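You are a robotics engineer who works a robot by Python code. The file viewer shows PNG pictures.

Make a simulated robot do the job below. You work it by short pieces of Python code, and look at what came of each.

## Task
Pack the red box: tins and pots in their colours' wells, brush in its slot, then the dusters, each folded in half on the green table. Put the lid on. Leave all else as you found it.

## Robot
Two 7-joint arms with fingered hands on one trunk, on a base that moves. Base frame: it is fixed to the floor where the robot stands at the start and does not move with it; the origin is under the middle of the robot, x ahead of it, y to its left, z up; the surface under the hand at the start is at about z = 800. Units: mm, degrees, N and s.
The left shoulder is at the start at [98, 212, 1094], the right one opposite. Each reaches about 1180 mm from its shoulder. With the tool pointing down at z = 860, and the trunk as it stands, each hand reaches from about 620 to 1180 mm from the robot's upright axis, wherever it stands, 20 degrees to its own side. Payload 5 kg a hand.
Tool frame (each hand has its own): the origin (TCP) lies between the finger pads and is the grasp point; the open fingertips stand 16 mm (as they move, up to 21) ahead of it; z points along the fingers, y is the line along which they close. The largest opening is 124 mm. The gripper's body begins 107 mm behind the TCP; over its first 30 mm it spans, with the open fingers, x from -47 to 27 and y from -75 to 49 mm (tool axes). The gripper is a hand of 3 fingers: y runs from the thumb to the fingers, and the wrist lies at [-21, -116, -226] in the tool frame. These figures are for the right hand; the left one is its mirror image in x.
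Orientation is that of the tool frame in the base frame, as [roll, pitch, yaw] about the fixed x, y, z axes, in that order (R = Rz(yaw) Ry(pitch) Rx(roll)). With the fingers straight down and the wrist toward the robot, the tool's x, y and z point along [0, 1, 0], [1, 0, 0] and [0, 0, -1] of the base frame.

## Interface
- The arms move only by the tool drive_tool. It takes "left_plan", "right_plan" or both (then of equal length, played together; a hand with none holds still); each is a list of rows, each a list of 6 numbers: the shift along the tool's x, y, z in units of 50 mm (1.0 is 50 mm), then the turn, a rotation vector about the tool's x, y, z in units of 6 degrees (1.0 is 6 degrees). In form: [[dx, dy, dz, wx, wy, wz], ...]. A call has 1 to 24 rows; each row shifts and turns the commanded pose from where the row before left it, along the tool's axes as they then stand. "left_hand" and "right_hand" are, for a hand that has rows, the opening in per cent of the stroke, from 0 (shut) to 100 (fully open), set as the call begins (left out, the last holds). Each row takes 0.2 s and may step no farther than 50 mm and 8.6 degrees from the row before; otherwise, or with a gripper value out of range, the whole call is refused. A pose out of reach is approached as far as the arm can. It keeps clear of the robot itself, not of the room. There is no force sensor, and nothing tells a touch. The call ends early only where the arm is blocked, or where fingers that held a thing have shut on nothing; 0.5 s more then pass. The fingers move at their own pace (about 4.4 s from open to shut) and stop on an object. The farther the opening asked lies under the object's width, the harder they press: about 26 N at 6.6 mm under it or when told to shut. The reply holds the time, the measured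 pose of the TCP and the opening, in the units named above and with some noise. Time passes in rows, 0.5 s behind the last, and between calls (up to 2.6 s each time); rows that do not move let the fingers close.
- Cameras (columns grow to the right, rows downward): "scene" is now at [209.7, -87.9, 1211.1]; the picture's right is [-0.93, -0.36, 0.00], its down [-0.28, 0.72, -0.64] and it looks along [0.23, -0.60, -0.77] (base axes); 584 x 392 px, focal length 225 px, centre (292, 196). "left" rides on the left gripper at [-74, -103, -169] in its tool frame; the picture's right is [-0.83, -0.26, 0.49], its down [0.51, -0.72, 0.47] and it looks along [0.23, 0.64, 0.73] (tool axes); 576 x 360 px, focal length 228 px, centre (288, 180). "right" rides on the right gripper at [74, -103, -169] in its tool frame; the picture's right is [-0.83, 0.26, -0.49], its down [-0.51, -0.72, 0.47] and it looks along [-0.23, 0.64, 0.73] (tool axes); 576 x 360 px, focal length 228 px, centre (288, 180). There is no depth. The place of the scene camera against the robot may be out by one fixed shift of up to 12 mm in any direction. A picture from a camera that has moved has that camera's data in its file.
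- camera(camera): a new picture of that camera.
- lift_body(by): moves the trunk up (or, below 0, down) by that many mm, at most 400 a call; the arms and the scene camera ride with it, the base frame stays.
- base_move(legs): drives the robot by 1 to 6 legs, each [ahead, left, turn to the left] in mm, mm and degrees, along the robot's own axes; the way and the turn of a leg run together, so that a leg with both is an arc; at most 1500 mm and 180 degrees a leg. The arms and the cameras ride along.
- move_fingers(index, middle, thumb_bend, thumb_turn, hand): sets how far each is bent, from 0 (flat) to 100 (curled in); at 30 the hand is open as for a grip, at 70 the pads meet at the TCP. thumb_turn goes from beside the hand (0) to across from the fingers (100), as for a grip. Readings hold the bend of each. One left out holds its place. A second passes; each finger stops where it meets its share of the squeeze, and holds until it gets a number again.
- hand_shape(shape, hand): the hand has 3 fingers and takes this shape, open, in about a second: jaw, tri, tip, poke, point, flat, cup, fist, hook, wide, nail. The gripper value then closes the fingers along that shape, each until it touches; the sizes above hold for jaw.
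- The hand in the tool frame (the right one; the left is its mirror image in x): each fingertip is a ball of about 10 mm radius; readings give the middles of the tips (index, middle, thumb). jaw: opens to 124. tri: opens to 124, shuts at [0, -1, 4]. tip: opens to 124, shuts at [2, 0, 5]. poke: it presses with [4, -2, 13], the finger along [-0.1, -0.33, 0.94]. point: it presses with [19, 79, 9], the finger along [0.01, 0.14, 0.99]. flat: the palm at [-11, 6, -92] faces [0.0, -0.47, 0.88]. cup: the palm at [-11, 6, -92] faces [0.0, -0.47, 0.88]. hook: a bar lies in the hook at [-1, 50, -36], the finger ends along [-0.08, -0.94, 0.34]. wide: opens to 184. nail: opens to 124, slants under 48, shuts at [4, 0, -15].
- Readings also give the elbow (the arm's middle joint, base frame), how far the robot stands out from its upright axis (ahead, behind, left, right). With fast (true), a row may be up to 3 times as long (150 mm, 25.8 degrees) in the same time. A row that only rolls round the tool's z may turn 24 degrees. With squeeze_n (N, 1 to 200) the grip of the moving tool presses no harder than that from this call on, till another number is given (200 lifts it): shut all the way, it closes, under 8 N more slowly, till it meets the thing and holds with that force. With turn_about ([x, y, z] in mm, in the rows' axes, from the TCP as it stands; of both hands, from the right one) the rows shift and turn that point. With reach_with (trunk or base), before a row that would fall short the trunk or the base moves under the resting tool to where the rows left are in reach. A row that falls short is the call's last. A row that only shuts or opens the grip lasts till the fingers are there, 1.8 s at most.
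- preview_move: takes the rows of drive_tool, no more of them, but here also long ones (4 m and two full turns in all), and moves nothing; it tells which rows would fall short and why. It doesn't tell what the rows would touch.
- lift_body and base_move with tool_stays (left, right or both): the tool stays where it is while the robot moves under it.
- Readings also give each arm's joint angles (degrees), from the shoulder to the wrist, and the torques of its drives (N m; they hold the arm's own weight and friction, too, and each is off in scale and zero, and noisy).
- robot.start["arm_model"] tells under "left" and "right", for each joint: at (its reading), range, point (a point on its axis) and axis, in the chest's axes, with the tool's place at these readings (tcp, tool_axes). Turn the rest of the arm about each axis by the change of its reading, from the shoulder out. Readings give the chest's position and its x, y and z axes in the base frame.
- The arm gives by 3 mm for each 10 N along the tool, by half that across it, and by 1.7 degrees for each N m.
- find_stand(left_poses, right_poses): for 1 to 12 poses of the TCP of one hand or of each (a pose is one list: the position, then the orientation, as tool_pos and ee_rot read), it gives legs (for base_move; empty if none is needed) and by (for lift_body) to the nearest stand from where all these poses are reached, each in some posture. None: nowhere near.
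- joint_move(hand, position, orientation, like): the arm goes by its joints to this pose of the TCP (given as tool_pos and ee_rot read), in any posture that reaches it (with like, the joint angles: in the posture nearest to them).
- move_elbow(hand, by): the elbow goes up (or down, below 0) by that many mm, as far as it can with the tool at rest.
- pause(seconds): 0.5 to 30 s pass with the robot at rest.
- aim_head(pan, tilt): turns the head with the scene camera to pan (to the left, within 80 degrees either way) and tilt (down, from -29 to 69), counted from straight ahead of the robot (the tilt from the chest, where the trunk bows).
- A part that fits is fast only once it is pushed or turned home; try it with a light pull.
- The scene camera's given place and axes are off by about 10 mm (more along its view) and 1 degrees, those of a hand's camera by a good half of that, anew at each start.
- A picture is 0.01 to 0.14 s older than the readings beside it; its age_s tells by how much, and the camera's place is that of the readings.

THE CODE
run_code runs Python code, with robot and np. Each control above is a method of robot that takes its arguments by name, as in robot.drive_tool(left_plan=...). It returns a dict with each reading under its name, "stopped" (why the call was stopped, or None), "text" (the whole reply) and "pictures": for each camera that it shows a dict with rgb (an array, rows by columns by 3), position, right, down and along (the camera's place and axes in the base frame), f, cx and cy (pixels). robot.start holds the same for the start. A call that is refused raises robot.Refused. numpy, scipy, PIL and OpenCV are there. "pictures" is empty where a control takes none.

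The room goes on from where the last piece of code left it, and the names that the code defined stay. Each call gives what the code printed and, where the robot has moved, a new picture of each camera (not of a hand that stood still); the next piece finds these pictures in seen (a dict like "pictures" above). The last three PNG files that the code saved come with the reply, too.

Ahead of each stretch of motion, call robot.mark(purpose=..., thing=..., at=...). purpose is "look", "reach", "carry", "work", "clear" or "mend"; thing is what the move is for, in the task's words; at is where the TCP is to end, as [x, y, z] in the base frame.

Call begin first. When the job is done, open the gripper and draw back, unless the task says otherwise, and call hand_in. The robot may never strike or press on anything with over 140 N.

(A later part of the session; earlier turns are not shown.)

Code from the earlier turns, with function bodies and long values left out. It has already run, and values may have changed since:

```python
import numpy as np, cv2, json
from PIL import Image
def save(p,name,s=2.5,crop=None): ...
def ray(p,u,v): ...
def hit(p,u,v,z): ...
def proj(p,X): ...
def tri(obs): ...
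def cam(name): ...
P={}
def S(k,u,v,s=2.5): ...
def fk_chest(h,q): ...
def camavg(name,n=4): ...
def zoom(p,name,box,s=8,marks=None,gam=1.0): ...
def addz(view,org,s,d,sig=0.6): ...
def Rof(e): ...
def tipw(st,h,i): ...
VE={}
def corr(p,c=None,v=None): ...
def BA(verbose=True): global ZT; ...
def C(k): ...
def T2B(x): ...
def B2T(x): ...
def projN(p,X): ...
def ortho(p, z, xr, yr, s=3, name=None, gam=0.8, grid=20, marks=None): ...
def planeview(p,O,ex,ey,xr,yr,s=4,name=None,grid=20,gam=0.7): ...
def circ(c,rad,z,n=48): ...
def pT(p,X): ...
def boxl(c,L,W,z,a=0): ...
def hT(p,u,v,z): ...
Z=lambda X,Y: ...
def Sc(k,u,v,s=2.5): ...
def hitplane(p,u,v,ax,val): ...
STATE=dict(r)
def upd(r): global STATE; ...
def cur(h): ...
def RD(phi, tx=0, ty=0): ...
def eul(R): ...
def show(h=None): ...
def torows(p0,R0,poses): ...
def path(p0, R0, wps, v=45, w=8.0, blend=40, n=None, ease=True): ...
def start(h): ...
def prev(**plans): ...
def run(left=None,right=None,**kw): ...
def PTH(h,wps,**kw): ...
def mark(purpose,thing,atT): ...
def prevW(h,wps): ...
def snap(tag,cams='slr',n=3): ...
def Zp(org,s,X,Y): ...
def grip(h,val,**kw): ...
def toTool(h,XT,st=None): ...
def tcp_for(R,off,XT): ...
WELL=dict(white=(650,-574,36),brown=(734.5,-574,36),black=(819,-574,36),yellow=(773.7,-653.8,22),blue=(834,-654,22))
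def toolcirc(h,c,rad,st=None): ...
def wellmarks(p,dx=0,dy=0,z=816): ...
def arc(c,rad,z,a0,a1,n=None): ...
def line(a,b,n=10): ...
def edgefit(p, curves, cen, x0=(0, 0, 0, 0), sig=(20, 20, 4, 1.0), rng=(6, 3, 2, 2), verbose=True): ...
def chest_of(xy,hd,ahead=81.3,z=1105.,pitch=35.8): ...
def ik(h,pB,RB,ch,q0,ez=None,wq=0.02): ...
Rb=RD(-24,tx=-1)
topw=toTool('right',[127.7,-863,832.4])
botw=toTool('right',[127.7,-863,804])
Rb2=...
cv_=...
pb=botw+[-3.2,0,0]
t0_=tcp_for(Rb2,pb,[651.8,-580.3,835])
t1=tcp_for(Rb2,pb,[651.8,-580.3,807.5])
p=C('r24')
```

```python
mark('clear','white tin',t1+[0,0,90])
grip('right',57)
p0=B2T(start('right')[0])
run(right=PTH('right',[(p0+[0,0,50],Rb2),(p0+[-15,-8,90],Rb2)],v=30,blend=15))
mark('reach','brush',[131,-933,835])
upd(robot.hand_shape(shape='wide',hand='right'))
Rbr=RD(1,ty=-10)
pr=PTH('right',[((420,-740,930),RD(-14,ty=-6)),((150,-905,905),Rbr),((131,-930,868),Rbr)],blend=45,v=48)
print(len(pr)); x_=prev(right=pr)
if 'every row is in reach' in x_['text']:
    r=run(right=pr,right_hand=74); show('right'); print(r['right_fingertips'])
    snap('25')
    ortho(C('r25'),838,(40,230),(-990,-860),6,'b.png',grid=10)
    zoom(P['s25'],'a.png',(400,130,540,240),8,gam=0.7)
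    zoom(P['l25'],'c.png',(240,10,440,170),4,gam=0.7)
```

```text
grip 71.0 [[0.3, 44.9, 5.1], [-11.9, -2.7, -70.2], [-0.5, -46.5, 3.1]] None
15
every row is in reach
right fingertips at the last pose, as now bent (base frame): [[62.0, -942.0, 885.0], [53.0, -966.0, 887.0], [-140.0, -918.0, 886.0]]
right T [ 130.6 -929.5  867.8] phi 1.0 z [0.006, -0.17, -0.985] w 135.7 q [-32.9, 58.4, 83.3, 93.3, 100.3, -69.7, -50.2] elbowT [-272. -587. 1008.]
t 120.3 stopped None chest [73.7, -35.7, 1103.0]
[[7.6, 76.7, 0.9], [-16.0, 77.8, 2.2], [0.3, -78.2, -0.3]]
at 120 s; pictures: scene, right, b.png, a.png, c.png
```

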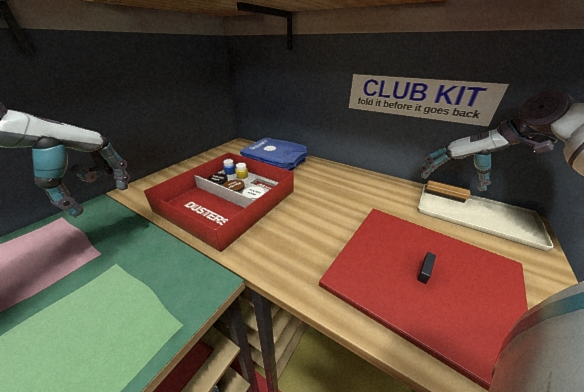

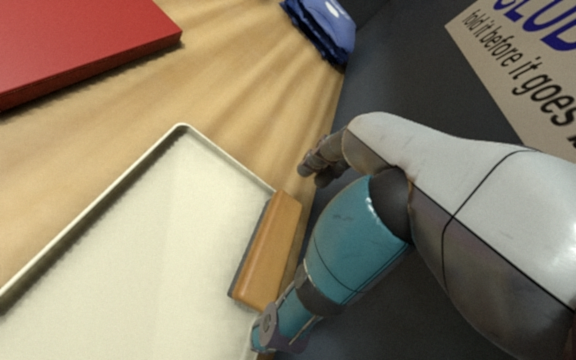

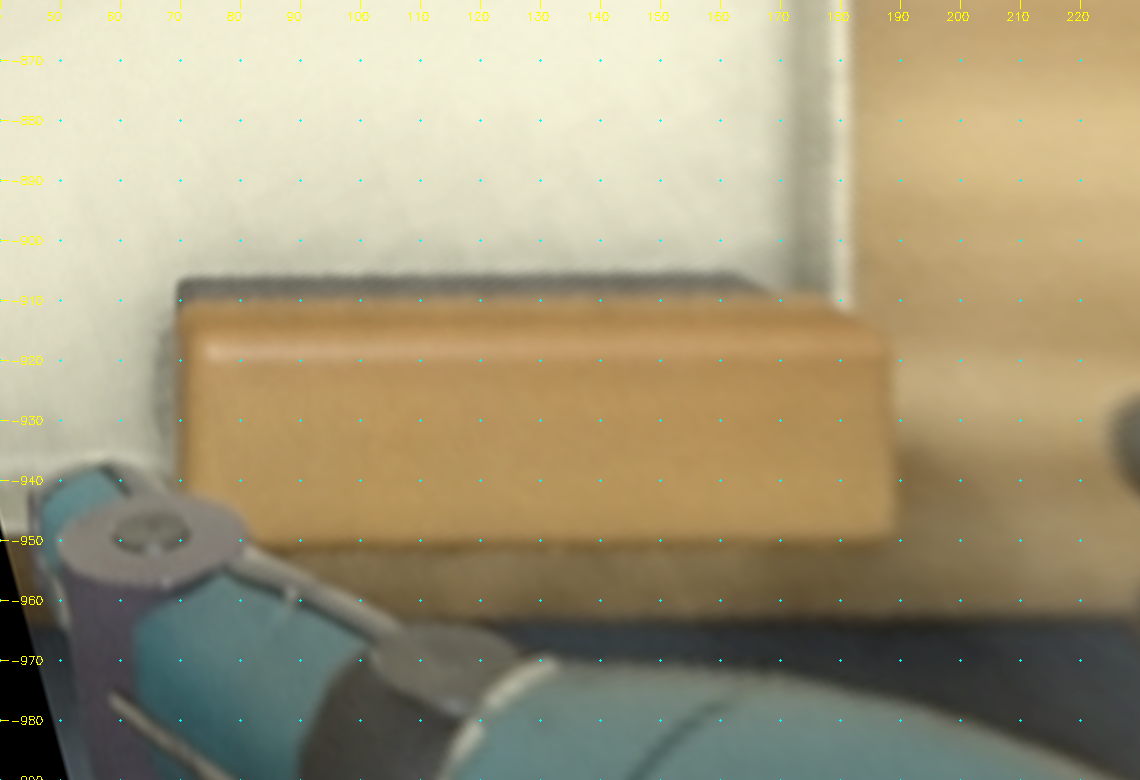

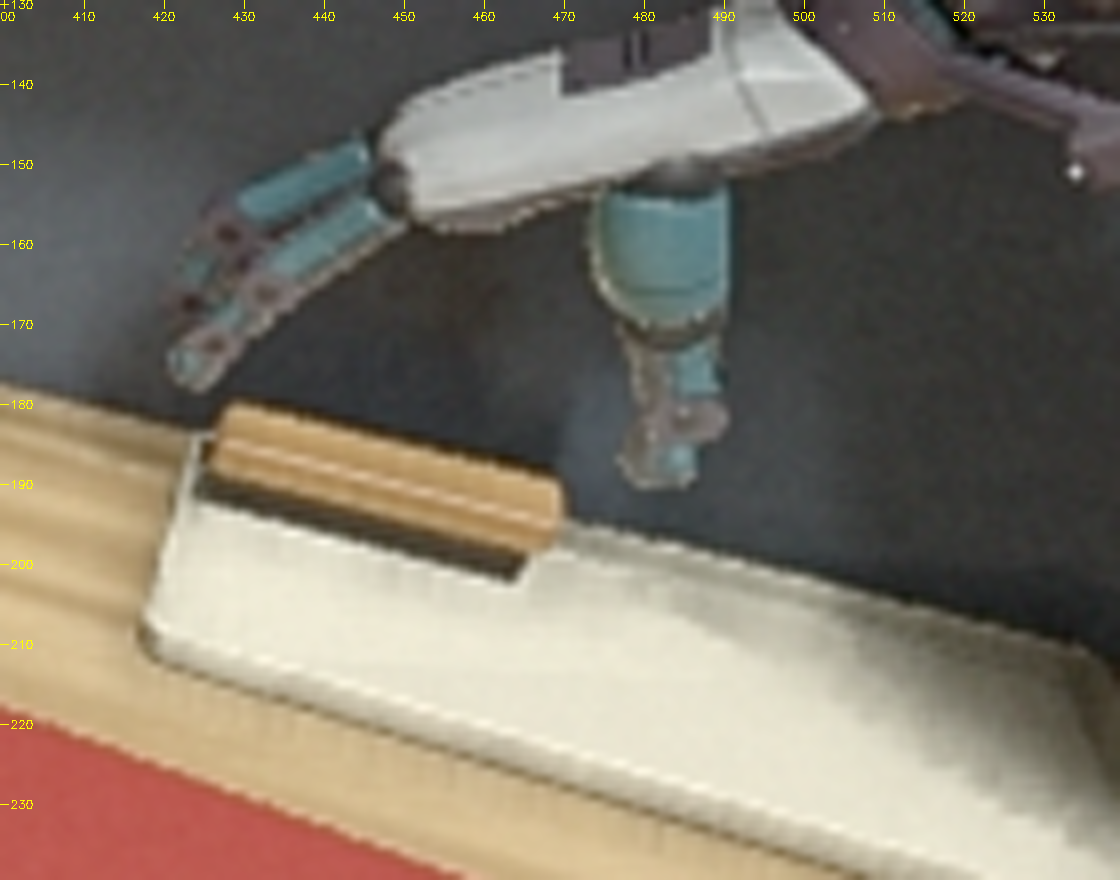

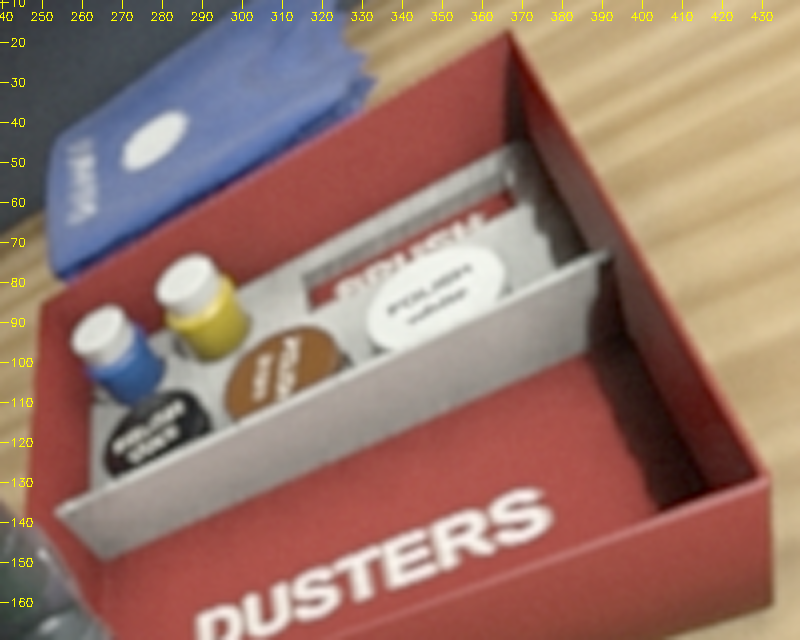

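```python
Rbr=RD(0.5,ty=-10)
run(right=PTH('right',[((130.2,-929.3,832.5),Rbr)],v=15)); show('right')
grip('right',0,squeeze_n=12)
snap('26','rs',2)
BRC=np.array([130.2,-933.7])
ortho(C('r26'),838,(40,230),(-990,-860),6,'b.png',grid=10,marks=[boxl(BRC,119,35,0,0.5)])
zoom(P['s26'],'a.png',(400,130,540,240),8,gam=0.7)
```

```text
right T [ 130.3 -928.6  832.9] phi 0.4 z [0.001, -0.172, -0.985] w 135.7 q [-32.8, 57.5, 79.5, 93.6, 99.9, -65.9, -50.8] elbowT [-276.  -581.8 1003. ]
t 121.4 stopped None chest [73.7, -35.7, 1102.8]
grip 117.7 [[8.1, 69.5, 5.4], [-15.8, 67.1, 4.5], [-0.3, -72.0, 2.5]] None
at 123 s; pictures: scene, right, b.png, a.png
```

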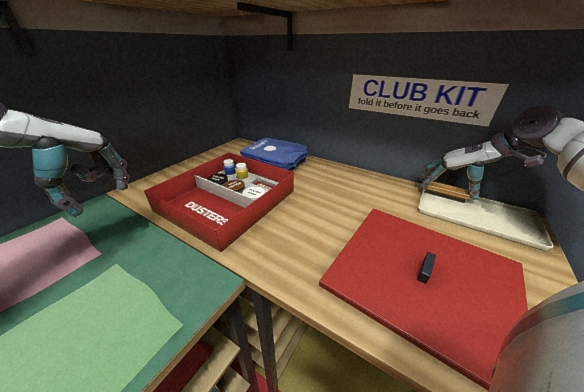

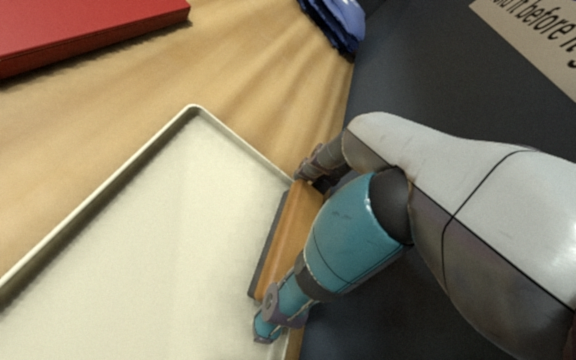

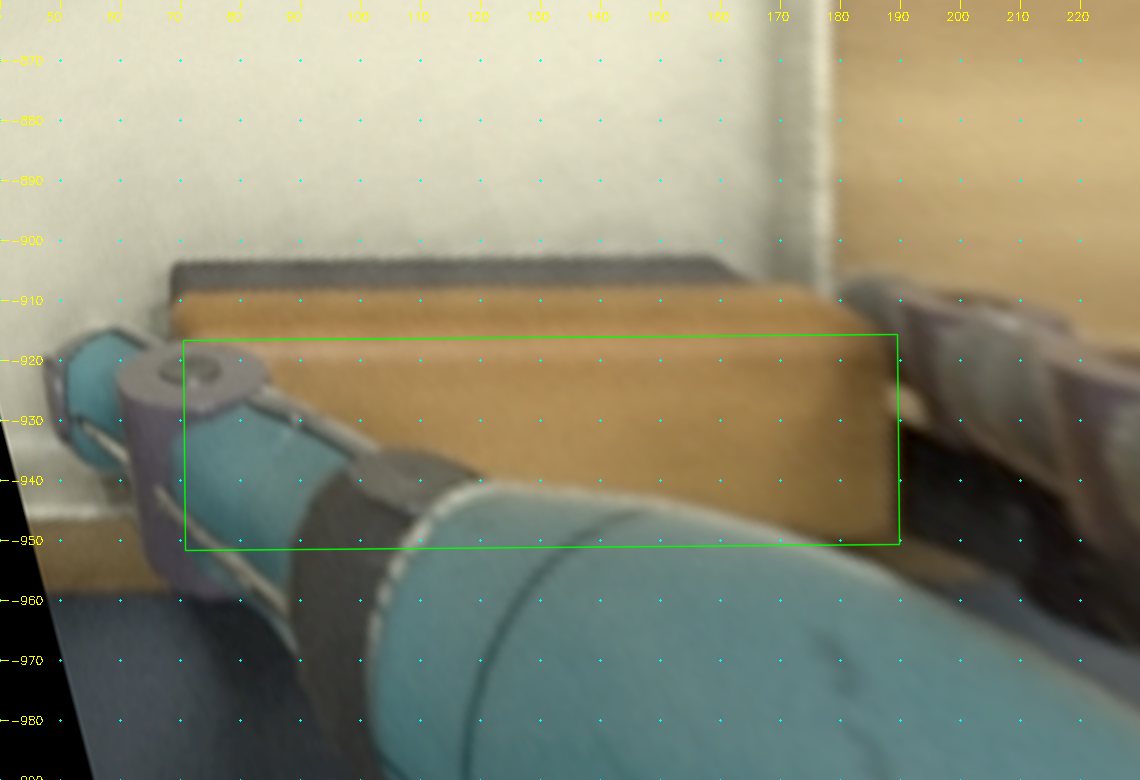

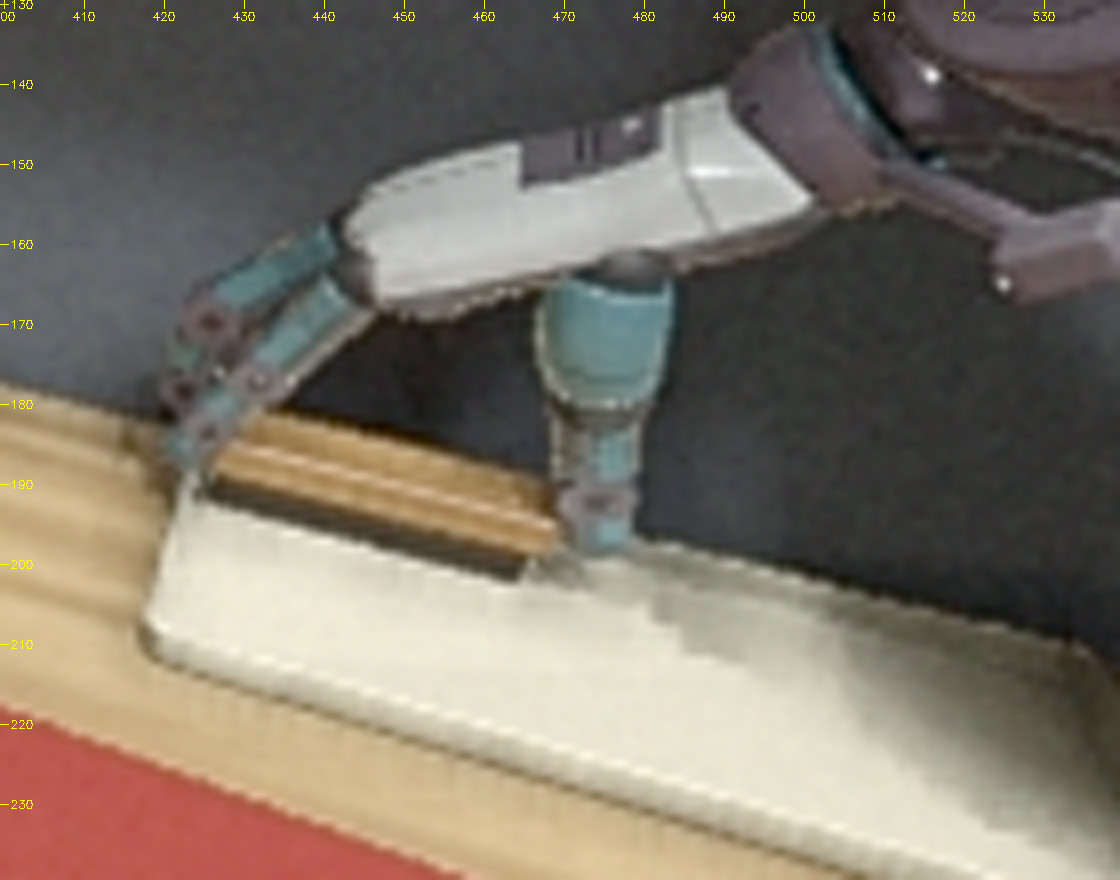

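```python
BRC=np.array([128.8,-933.5])
brT=np.array([toTool('right',q) for q in boxl(BRC,119,35,838,0.5)]); brB=np.array([toTool('right',q) for q in boxl(BRC,119,35,804,0.5)])
botr=toTool('right',[*BRC,804]);print(botr)
Rs=RD(-0.5,ty=-10)
tg=tcp_for(Rs,botr,[658.5,-659.5,866]);print(tg)
pr=PTH('right',[((132,-920,905),Rbr),((400,-760,938),Rs),((tg[0]-10,tg[1]-5,935),Rs),(tg,Rs)],blend=40,v=45)
print(len(pr)); x_=prev(right=pr)
def toolpts(h,pts,st=None):
    st=st or STATE
    return np.array(st[h+'_tool_pos'])+np.array(pts)@Rof(st[h+'_ee_rot']).T
if 'every row is in reach' in x_['text']:
    mark('carry','brush',tg-[0,0,58])
    r=run(right=pr); show('right'); print(r['right_fingertips'])
    snap('27')
    p=C('r27')
    zoom(p,'a.png',(130,120,380,360),5,gam=0.7,marks=wellmarks(p,1.5,-6)+[projN(p,toolpts('right',brT)),projN(p,toolpts('right',brB))])
    zoom(P['l27'],'b.png',(240,0,440,140),6,gam=0.7)
```

```text
[ 0.3 -2.  31.1]
[ 660.6 -654.4  896.7]
17
every row is in reach
right fingertips at the last pose, as now bent (base frame): [[600.0, -769.0, 891.0], [593.0, -792.0, 895.0], [460.0, -749.0, 895.0]]
STOPPED stopped in row 5 (right hand): the held thing left the tool; the commanded pose is now the measured one
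right T [ 224.4 -863.4  916.7] phi 0.2 z [-0.001, -0.175, -0.985] w 89.9 q [-34.8, 63.0, 86.6, 104.3, 95.2, -68.9, -32.8] elbowT [-247.6 -609.9 1028.1]
t 124.7 stopped stopped in row 5 (right hand): the held thing left the tool; the commanded pose is now the measured one chest [72.9, -35.7, 1103.1]
[[8.1, 57.1, 5.1], [-14.8, 48.9, 4.4], [1.5, -56.8, 3.4]]
at 126 s; pictures: scene, right, a.png, b.png
```

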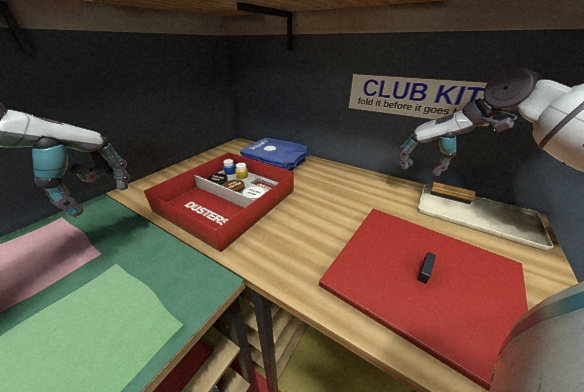

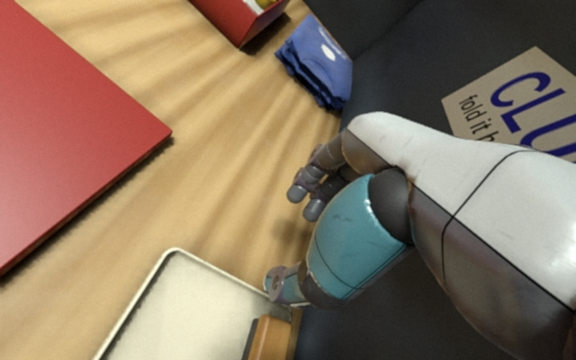

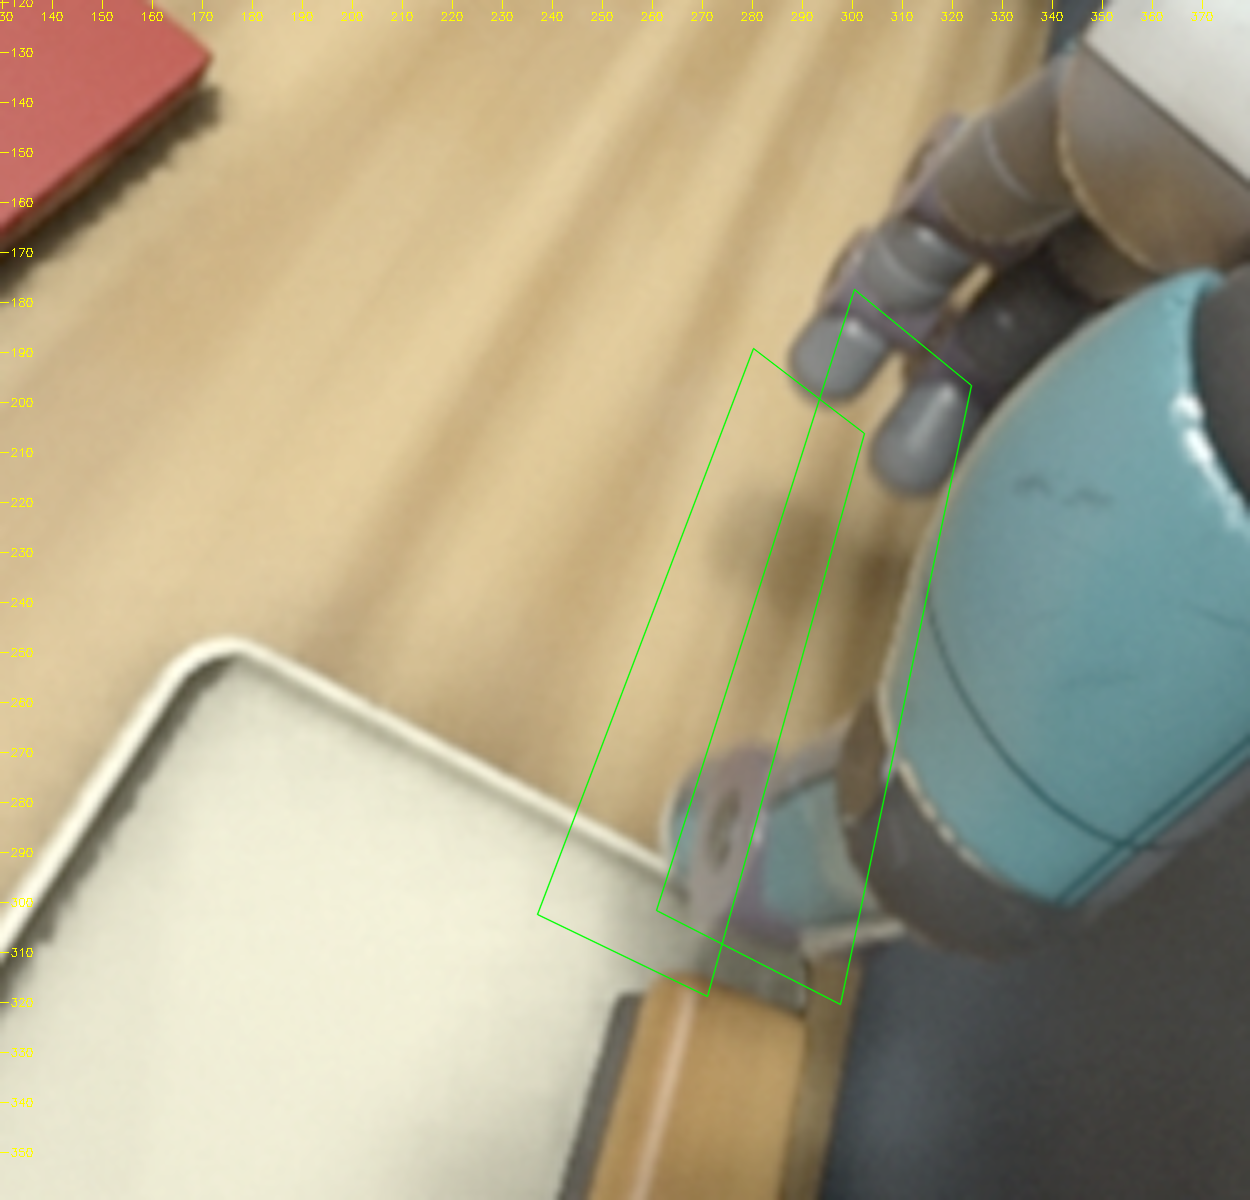

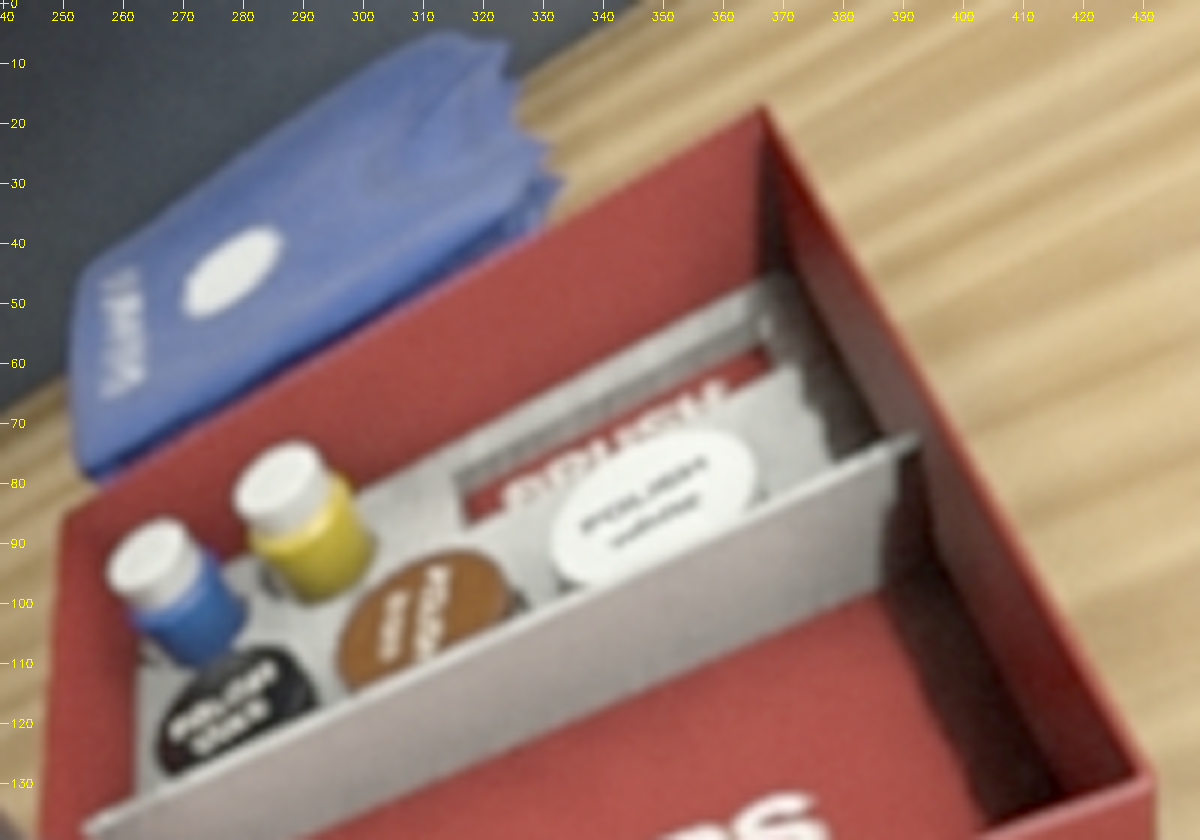

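```python
a=ortho(C('r27'),838,(30,220),(-990,-880),5,grid=10); b=ortho(C('s27'),838,(30,220),(-990,-880),5,grid=10);c=ortho(C('s25'),838,(30,220),(-990,-880),5,grid=10)
Image.fromarray(np.vstack([a,b,c])).save('a.png')
st=P['s11']['st'];Rl=Rof(st['left_ee_rot'])
planeview(corr(P['s11'],None,VE['s4']),np.array(st['left_tool_pos']),Rl[:,1],Rl[:,2],(-90,90),(-130,30),5,'b.png',grid=10)
chn=(np.array(STATE['chest position']),np.array(STATE['chest axes']).T)
for X,R_ in [((120,-910,835),RD(-90)),((400,-750,940),RD(-90)),((655,-625,840),RD(-90,tx=-6)),((655,-625,930),RD(-90,tx=-6))]:
    print(ik('right',T2B(X),R_,chn,np.array([-40,90,85,100,70,-70,70.]),ez=1080))
```

```text
(array([-51.9,  58.2,  85.2, 113.1,  52.9, -73.9,  71.7]), 0.00546405964251785, array([-289.4, -581.4, 1079.8]))
(array([ -41.5,   90.2,   87.1,  118.4,   57.4, -104.8,   95.7]), 0.021792613870183303, array([ -54. , -701.2, 1097.7]))
(array([ -55.7,  125. ,   87.5,   99.5,   50. , -106.5,  114.5]), 0.01078860766593118, array([ 231.2, -669. , 1081. ]))
(array([ -52.1,  125.1,   93.5,   99.3,   51.6, -113. ,  108.8]), 0.18029137345787502, array([ 231.6, -668.8, 1103.9]))
at 126 s; pictures: a.png, b.png
```

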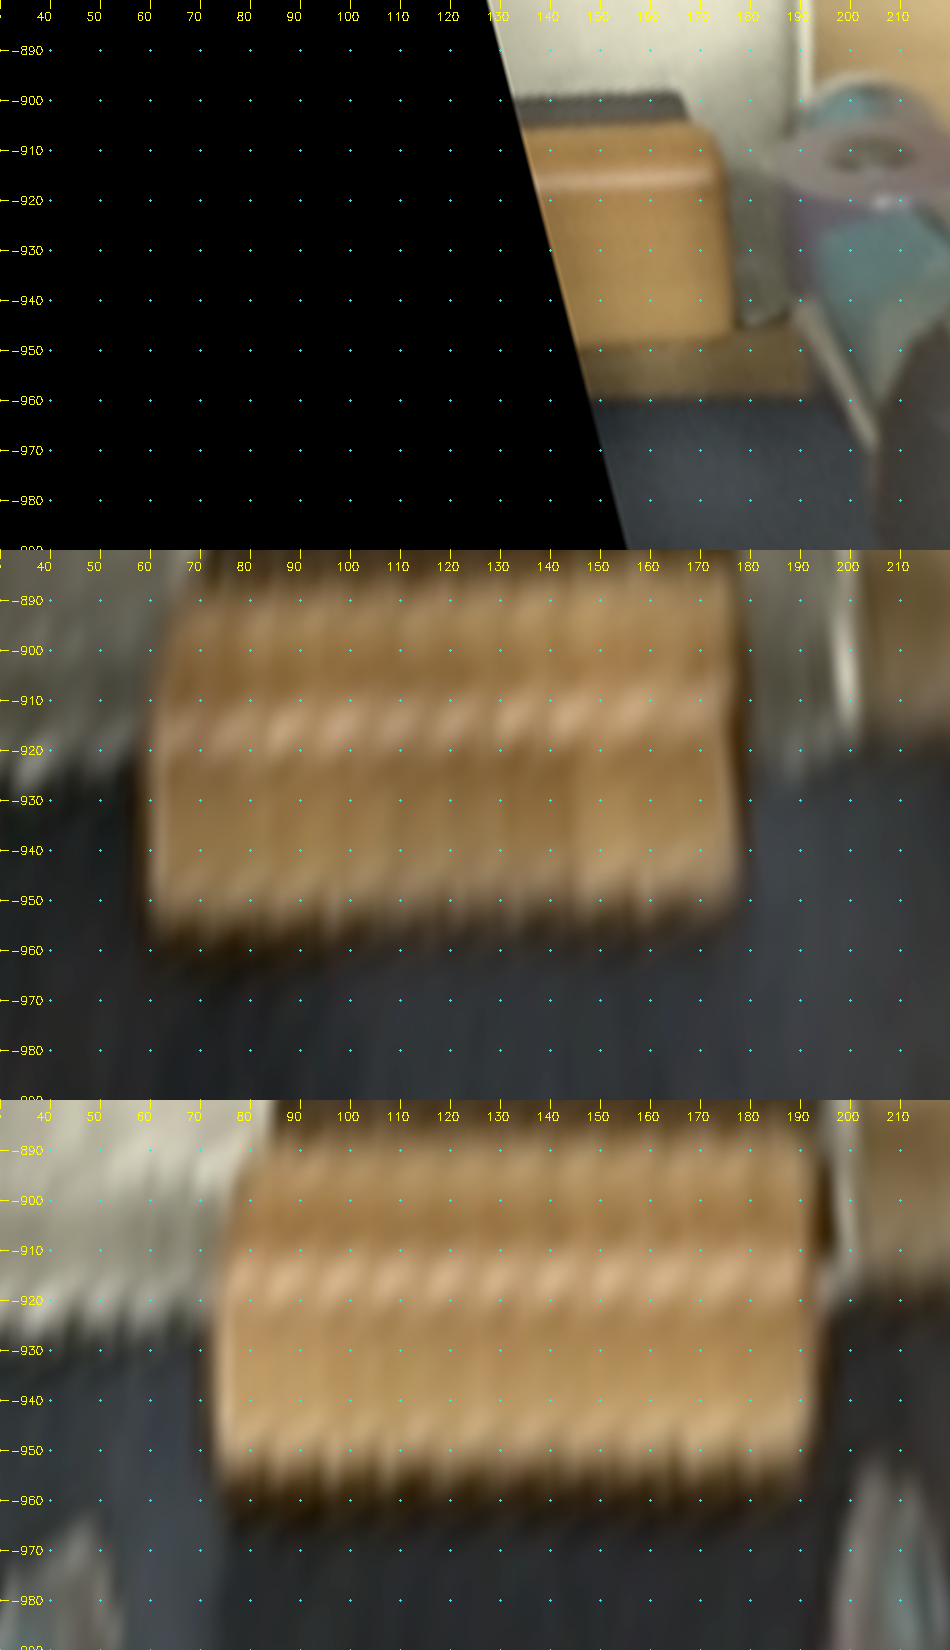

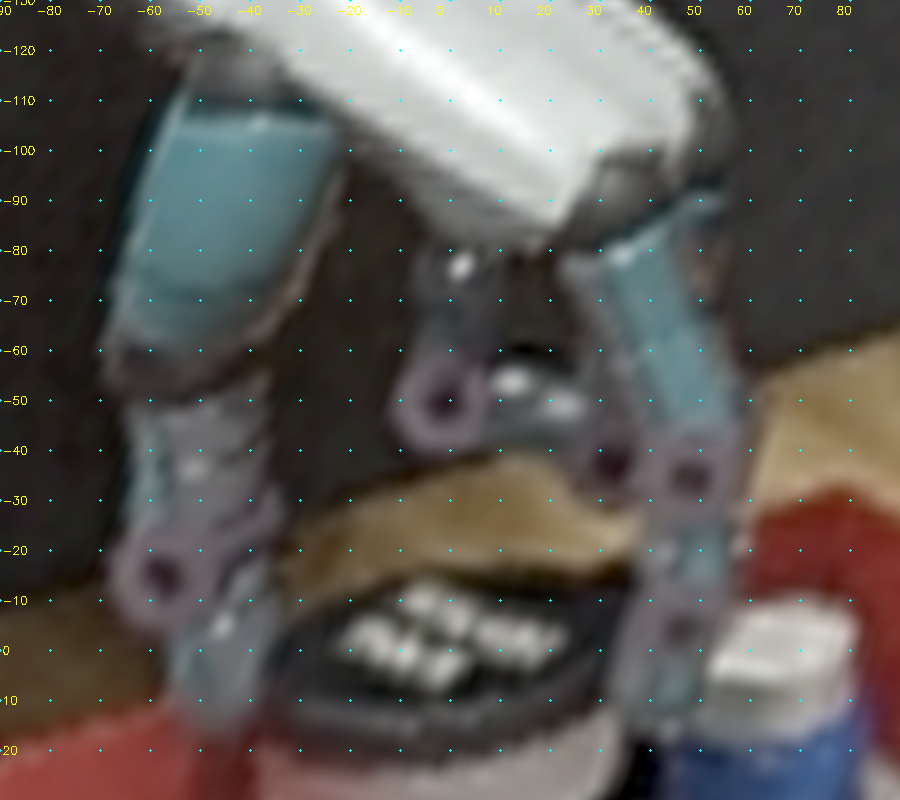

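```python
mark('mend','brush',[117,-905.5,835])
upd(robot.hand_shape(shape='tip',hand='right'))
r=upd(robot.move_fingers(index=39,thumb_bend=73,hand='right')); print(r['right_fingertips'],r['right_bend'],r['right_grip_width'])
Rc_=RD(-88.5)
pr=PTH('right',[((130,-890,895),RD(-80)),((117,-904,868),Rc_)],blend=40,v=45)
print(len(pr)); x_=prev(right=pr)
if 'every row is in reach' in x_['text']:
    r=run(right=pr); show('right'); print(r['right_fingertips'])
    snap('28','rs')
    ortho(C('r28'),838,(30,220),(-990,-860),6,'b.png',grid=10)
    zoom(P['s28'],'a.png',(400,110,540,230),8,gam=0.7)
```

```text
[[8.2, 62.8, 4.0], [-13.1, -4.4, -57.3], [4.6, -31.4, 5.5]] [36.0, 93.0, 41.0, 98.0] 79.5
13
every row is in reach
right fingertips at the last pose, as now bent (base frame): [[-51.0, -973.0, 864.0], [-61.0, -904.0, 925.0], [-39.0, -880.0, 862.0]]
right T [ 116.9 -903.8  868.7] phi -88.5 z [-0.002, -0.004, -1.0] w 46.7 q [-39.1, 56.6, 84.1, 114.3, 52.0, -82.5, 63.5] elbowT [-289.4 -574.9 1025.1]
t 131.3 stopped None chest [74.2, -35.8, 1100.3]
[[8.2, 57.8, 5.4], [-13.1, -4.4, -57.3], [9.4, -3.7, 1.0]]
at 131 s; pictures: scene, right, b.png, a.png
```

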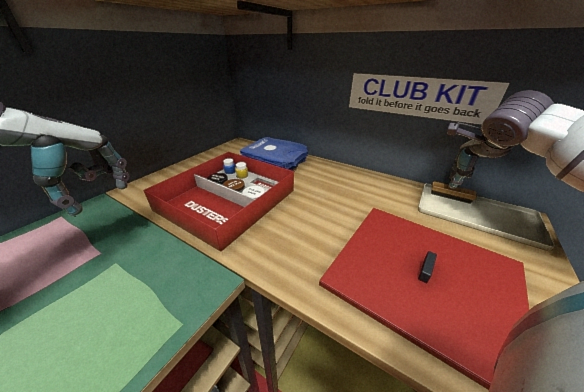

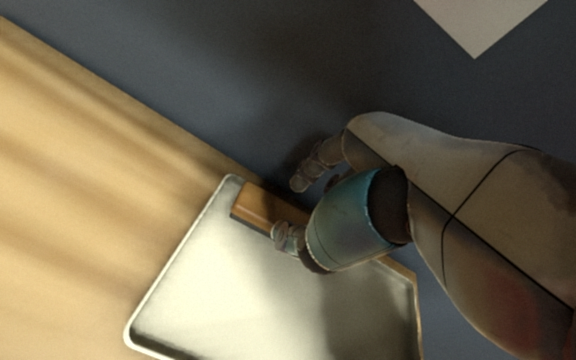

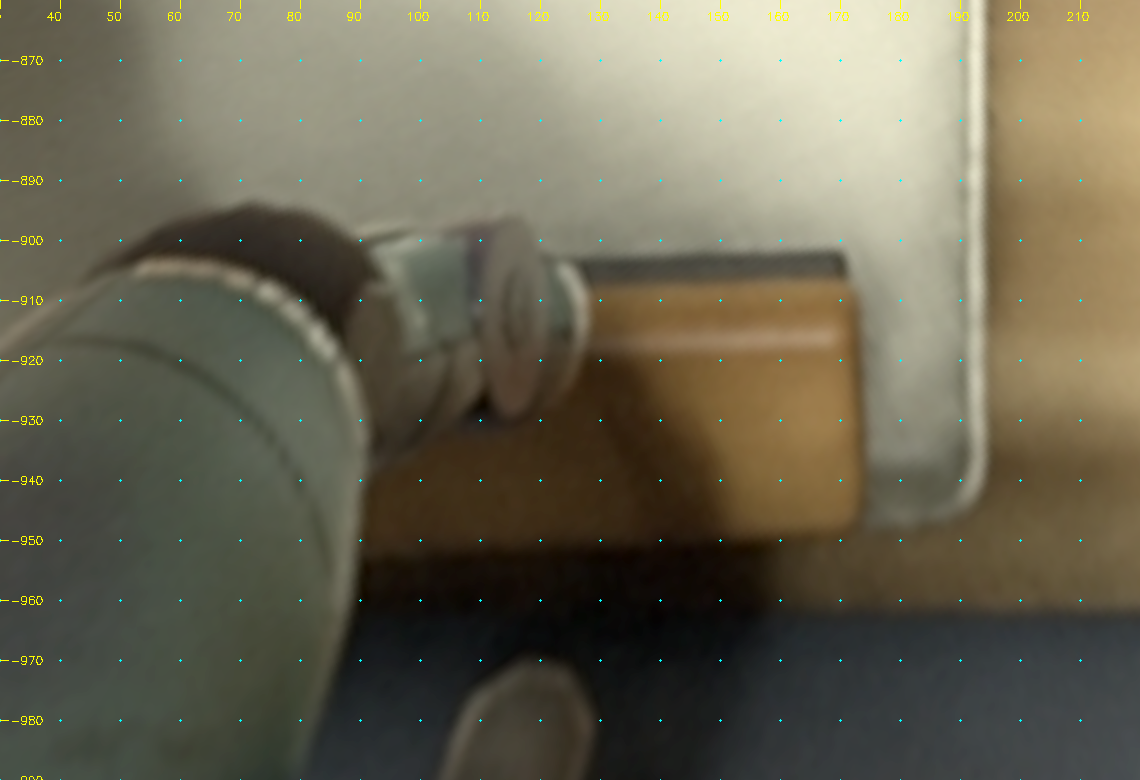

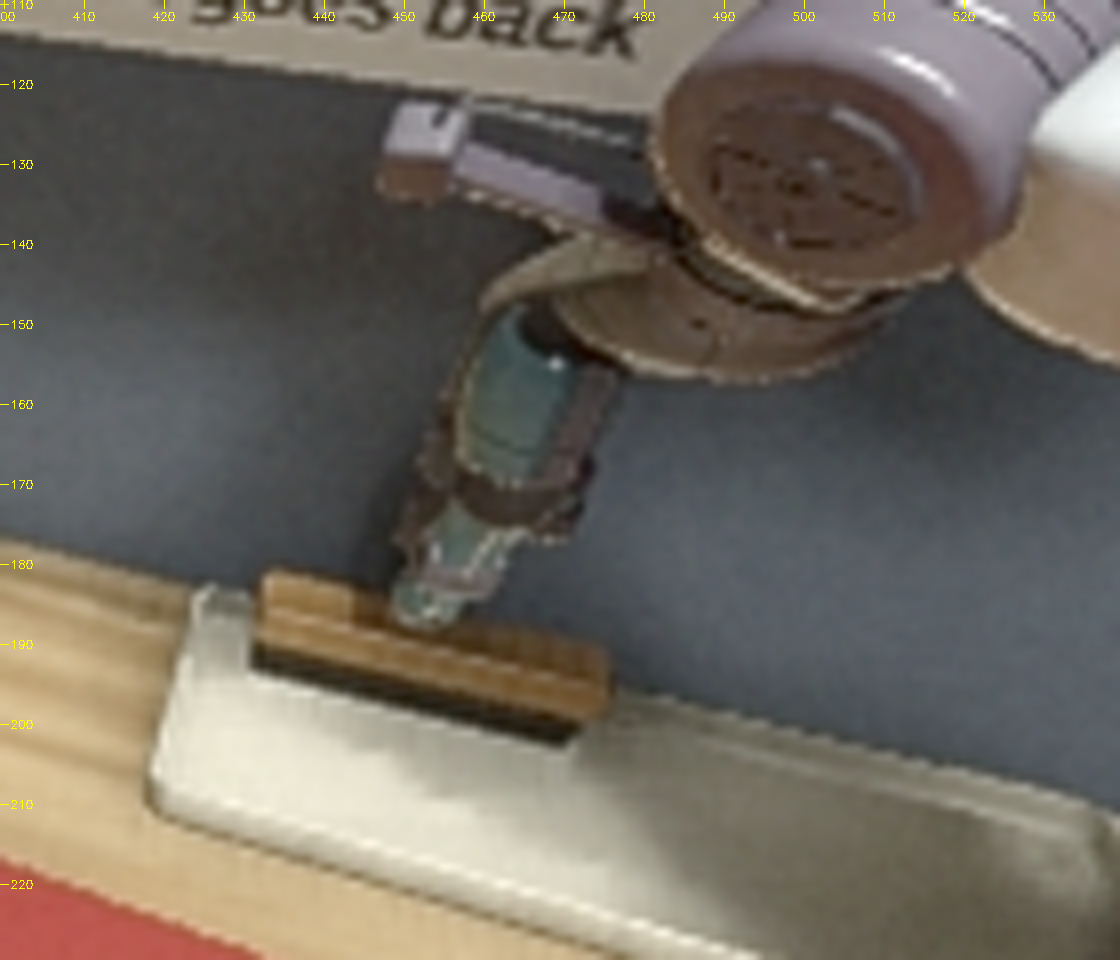

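```python
Rc_=RD(-88,tx=-5)
pc_=np.array([8.8,27.3,3.0])
t0_=tcp_for(Rc_,pc_,[115,-933.3,851]);t1=tcp_for(Rc_,pc_,[115,-933.5,830]);print(t1)
run(right=PTH('right',[(t0_,Rc_),(t1,Rc_)],v=12,blend=3)); show('right')
r=upd(robot.move_fingers(index=47,thumb_bend=84,hand='right')); print(r['right_fingertips'],r['right_bend'],r['right_grip_width'],r['text'].split('\n')[-1])
snap('29','rs')
BRC=np.array([115,-934.2])
ortho(C('r29'),838,(30,220),(-990,-860),6,'b.png',grid=10,marks=[boxl(BRC,119,35,0,2.2)])
zoom(P['s29'],'a.png',(400,110,540,230),8,gam=0.7)
```

```text
[ 105.2 -906.4  830.6]
right T [ 105.  -906.   830.5] phi -88.2 z [0.005, -0.087, -0.996] w 47.0 q [-39.1, 53.5, 78.2, 116.7, 44.1, -75.9, 67.0] elbowT [-306.2 -555.8 1017.1]
t 132.7 stopped None chest [73.8, -35.7, 1102.1]
[[8.5, 57.7, 5.3], [-13.1, -4.4, -57.3], [8.6, 5.0, -3.9]] [39.0, 93.0, 79.0, 100.0] 38.6 head pan, tilt: [-42.0, 34.9]
at 134 s; pictures: scene, right, b.png, a.png
```

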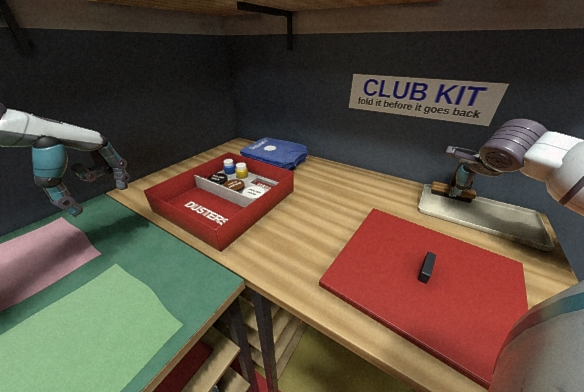

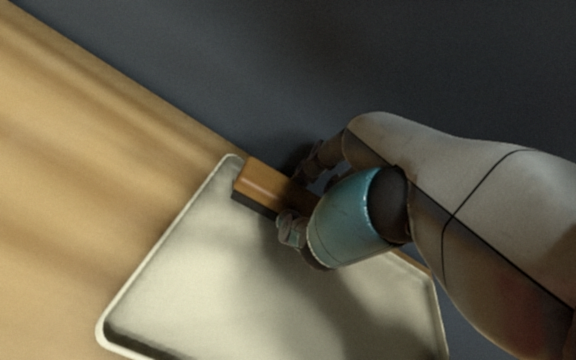

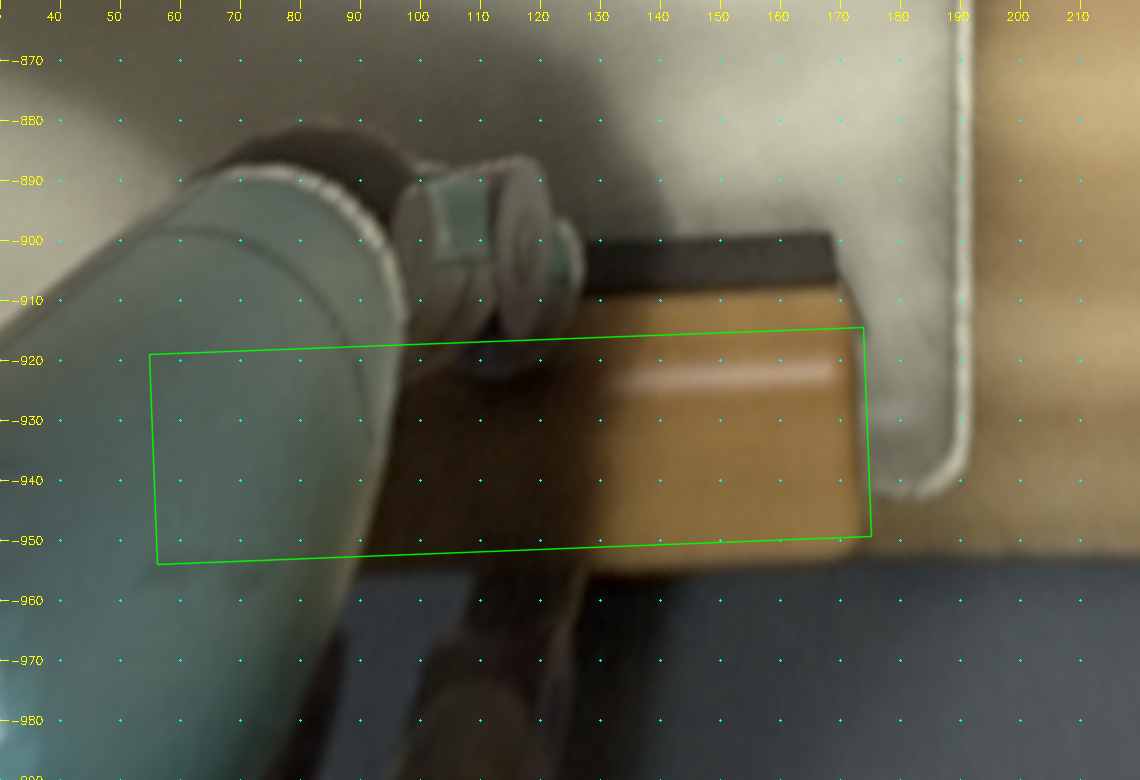

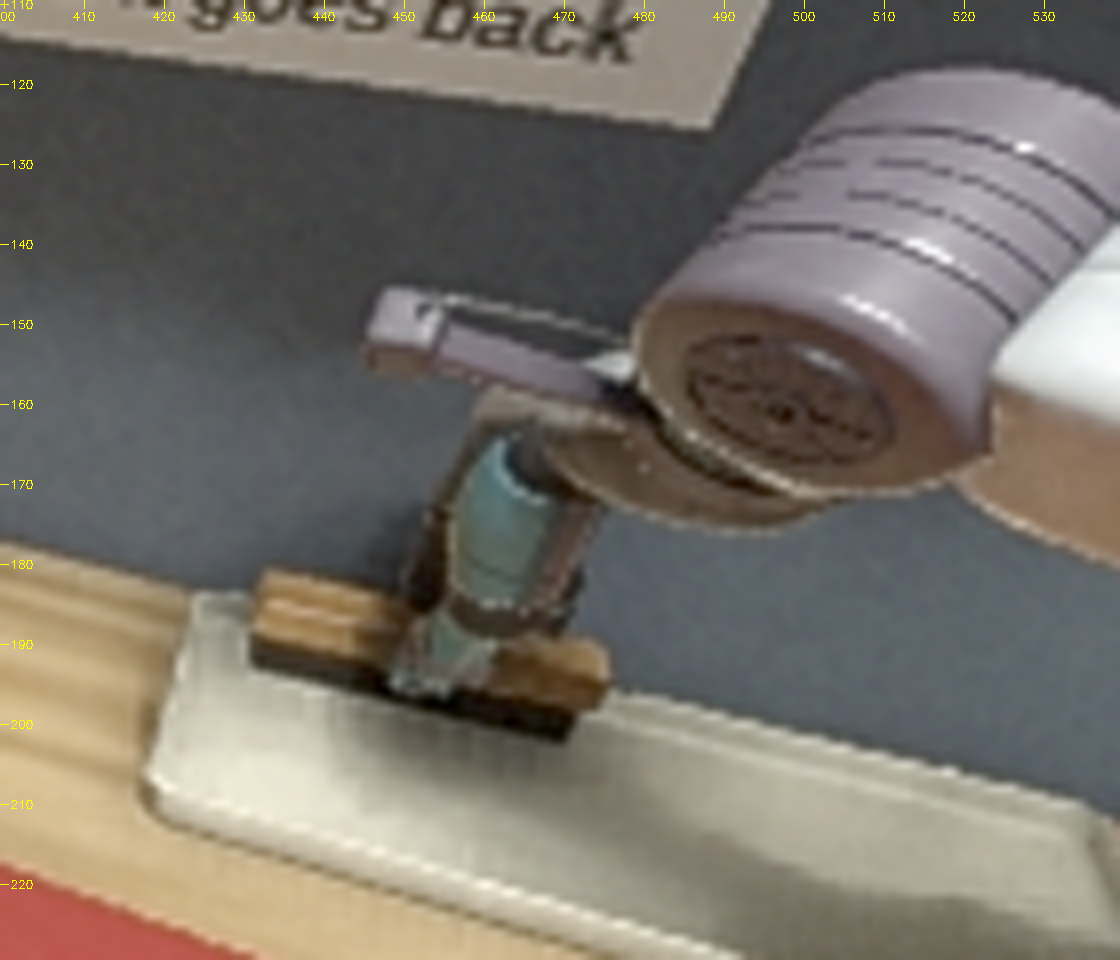

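```python
mark('carry','brush',[646,-628,838])
p0=B2T(start('right')[0])
r=run(right=PTH('right',[(p0+[0,4,30],Rc_)],v=10)); show('right'); print(r['right_fingertips'],r['right_bend'])
snap('30','rs')
a=[cv2.resize(P[k]['rgb'][130:280,210:400],None,fx=4,fy=4,interpolation=cv2.INTER_CUBIC) for k in('r29','r30')]
Image.fromarray((255*(np.hstack(a)/255.)**0.6).astype(np.uint8)).save('b.png')
zoom(P['s30'],'a.png',(400,110,540,230),8,gam=0.7)
```

```text
right T [ 104.9 -901.5  860.7] phi -88.2 z [0.004, -0.085, -0.996] w 38.6 q [-39.1, 53.6, 81.7, 117.6, 46.1, -78.8, 65.4] elbowT [-307.3 -556.  1021.1]
t 135.1 stopped None chest [73.4, -35.5, 1104.6]
[[8.5, 57.7, 5.3], [-13.1, -4.4, -57.3], [9.2, 5.0, -2.9]] [39.0, 93.0, 79.0, 100.0]
at 135 s; pictures: scene, right, b.png, a.png
```

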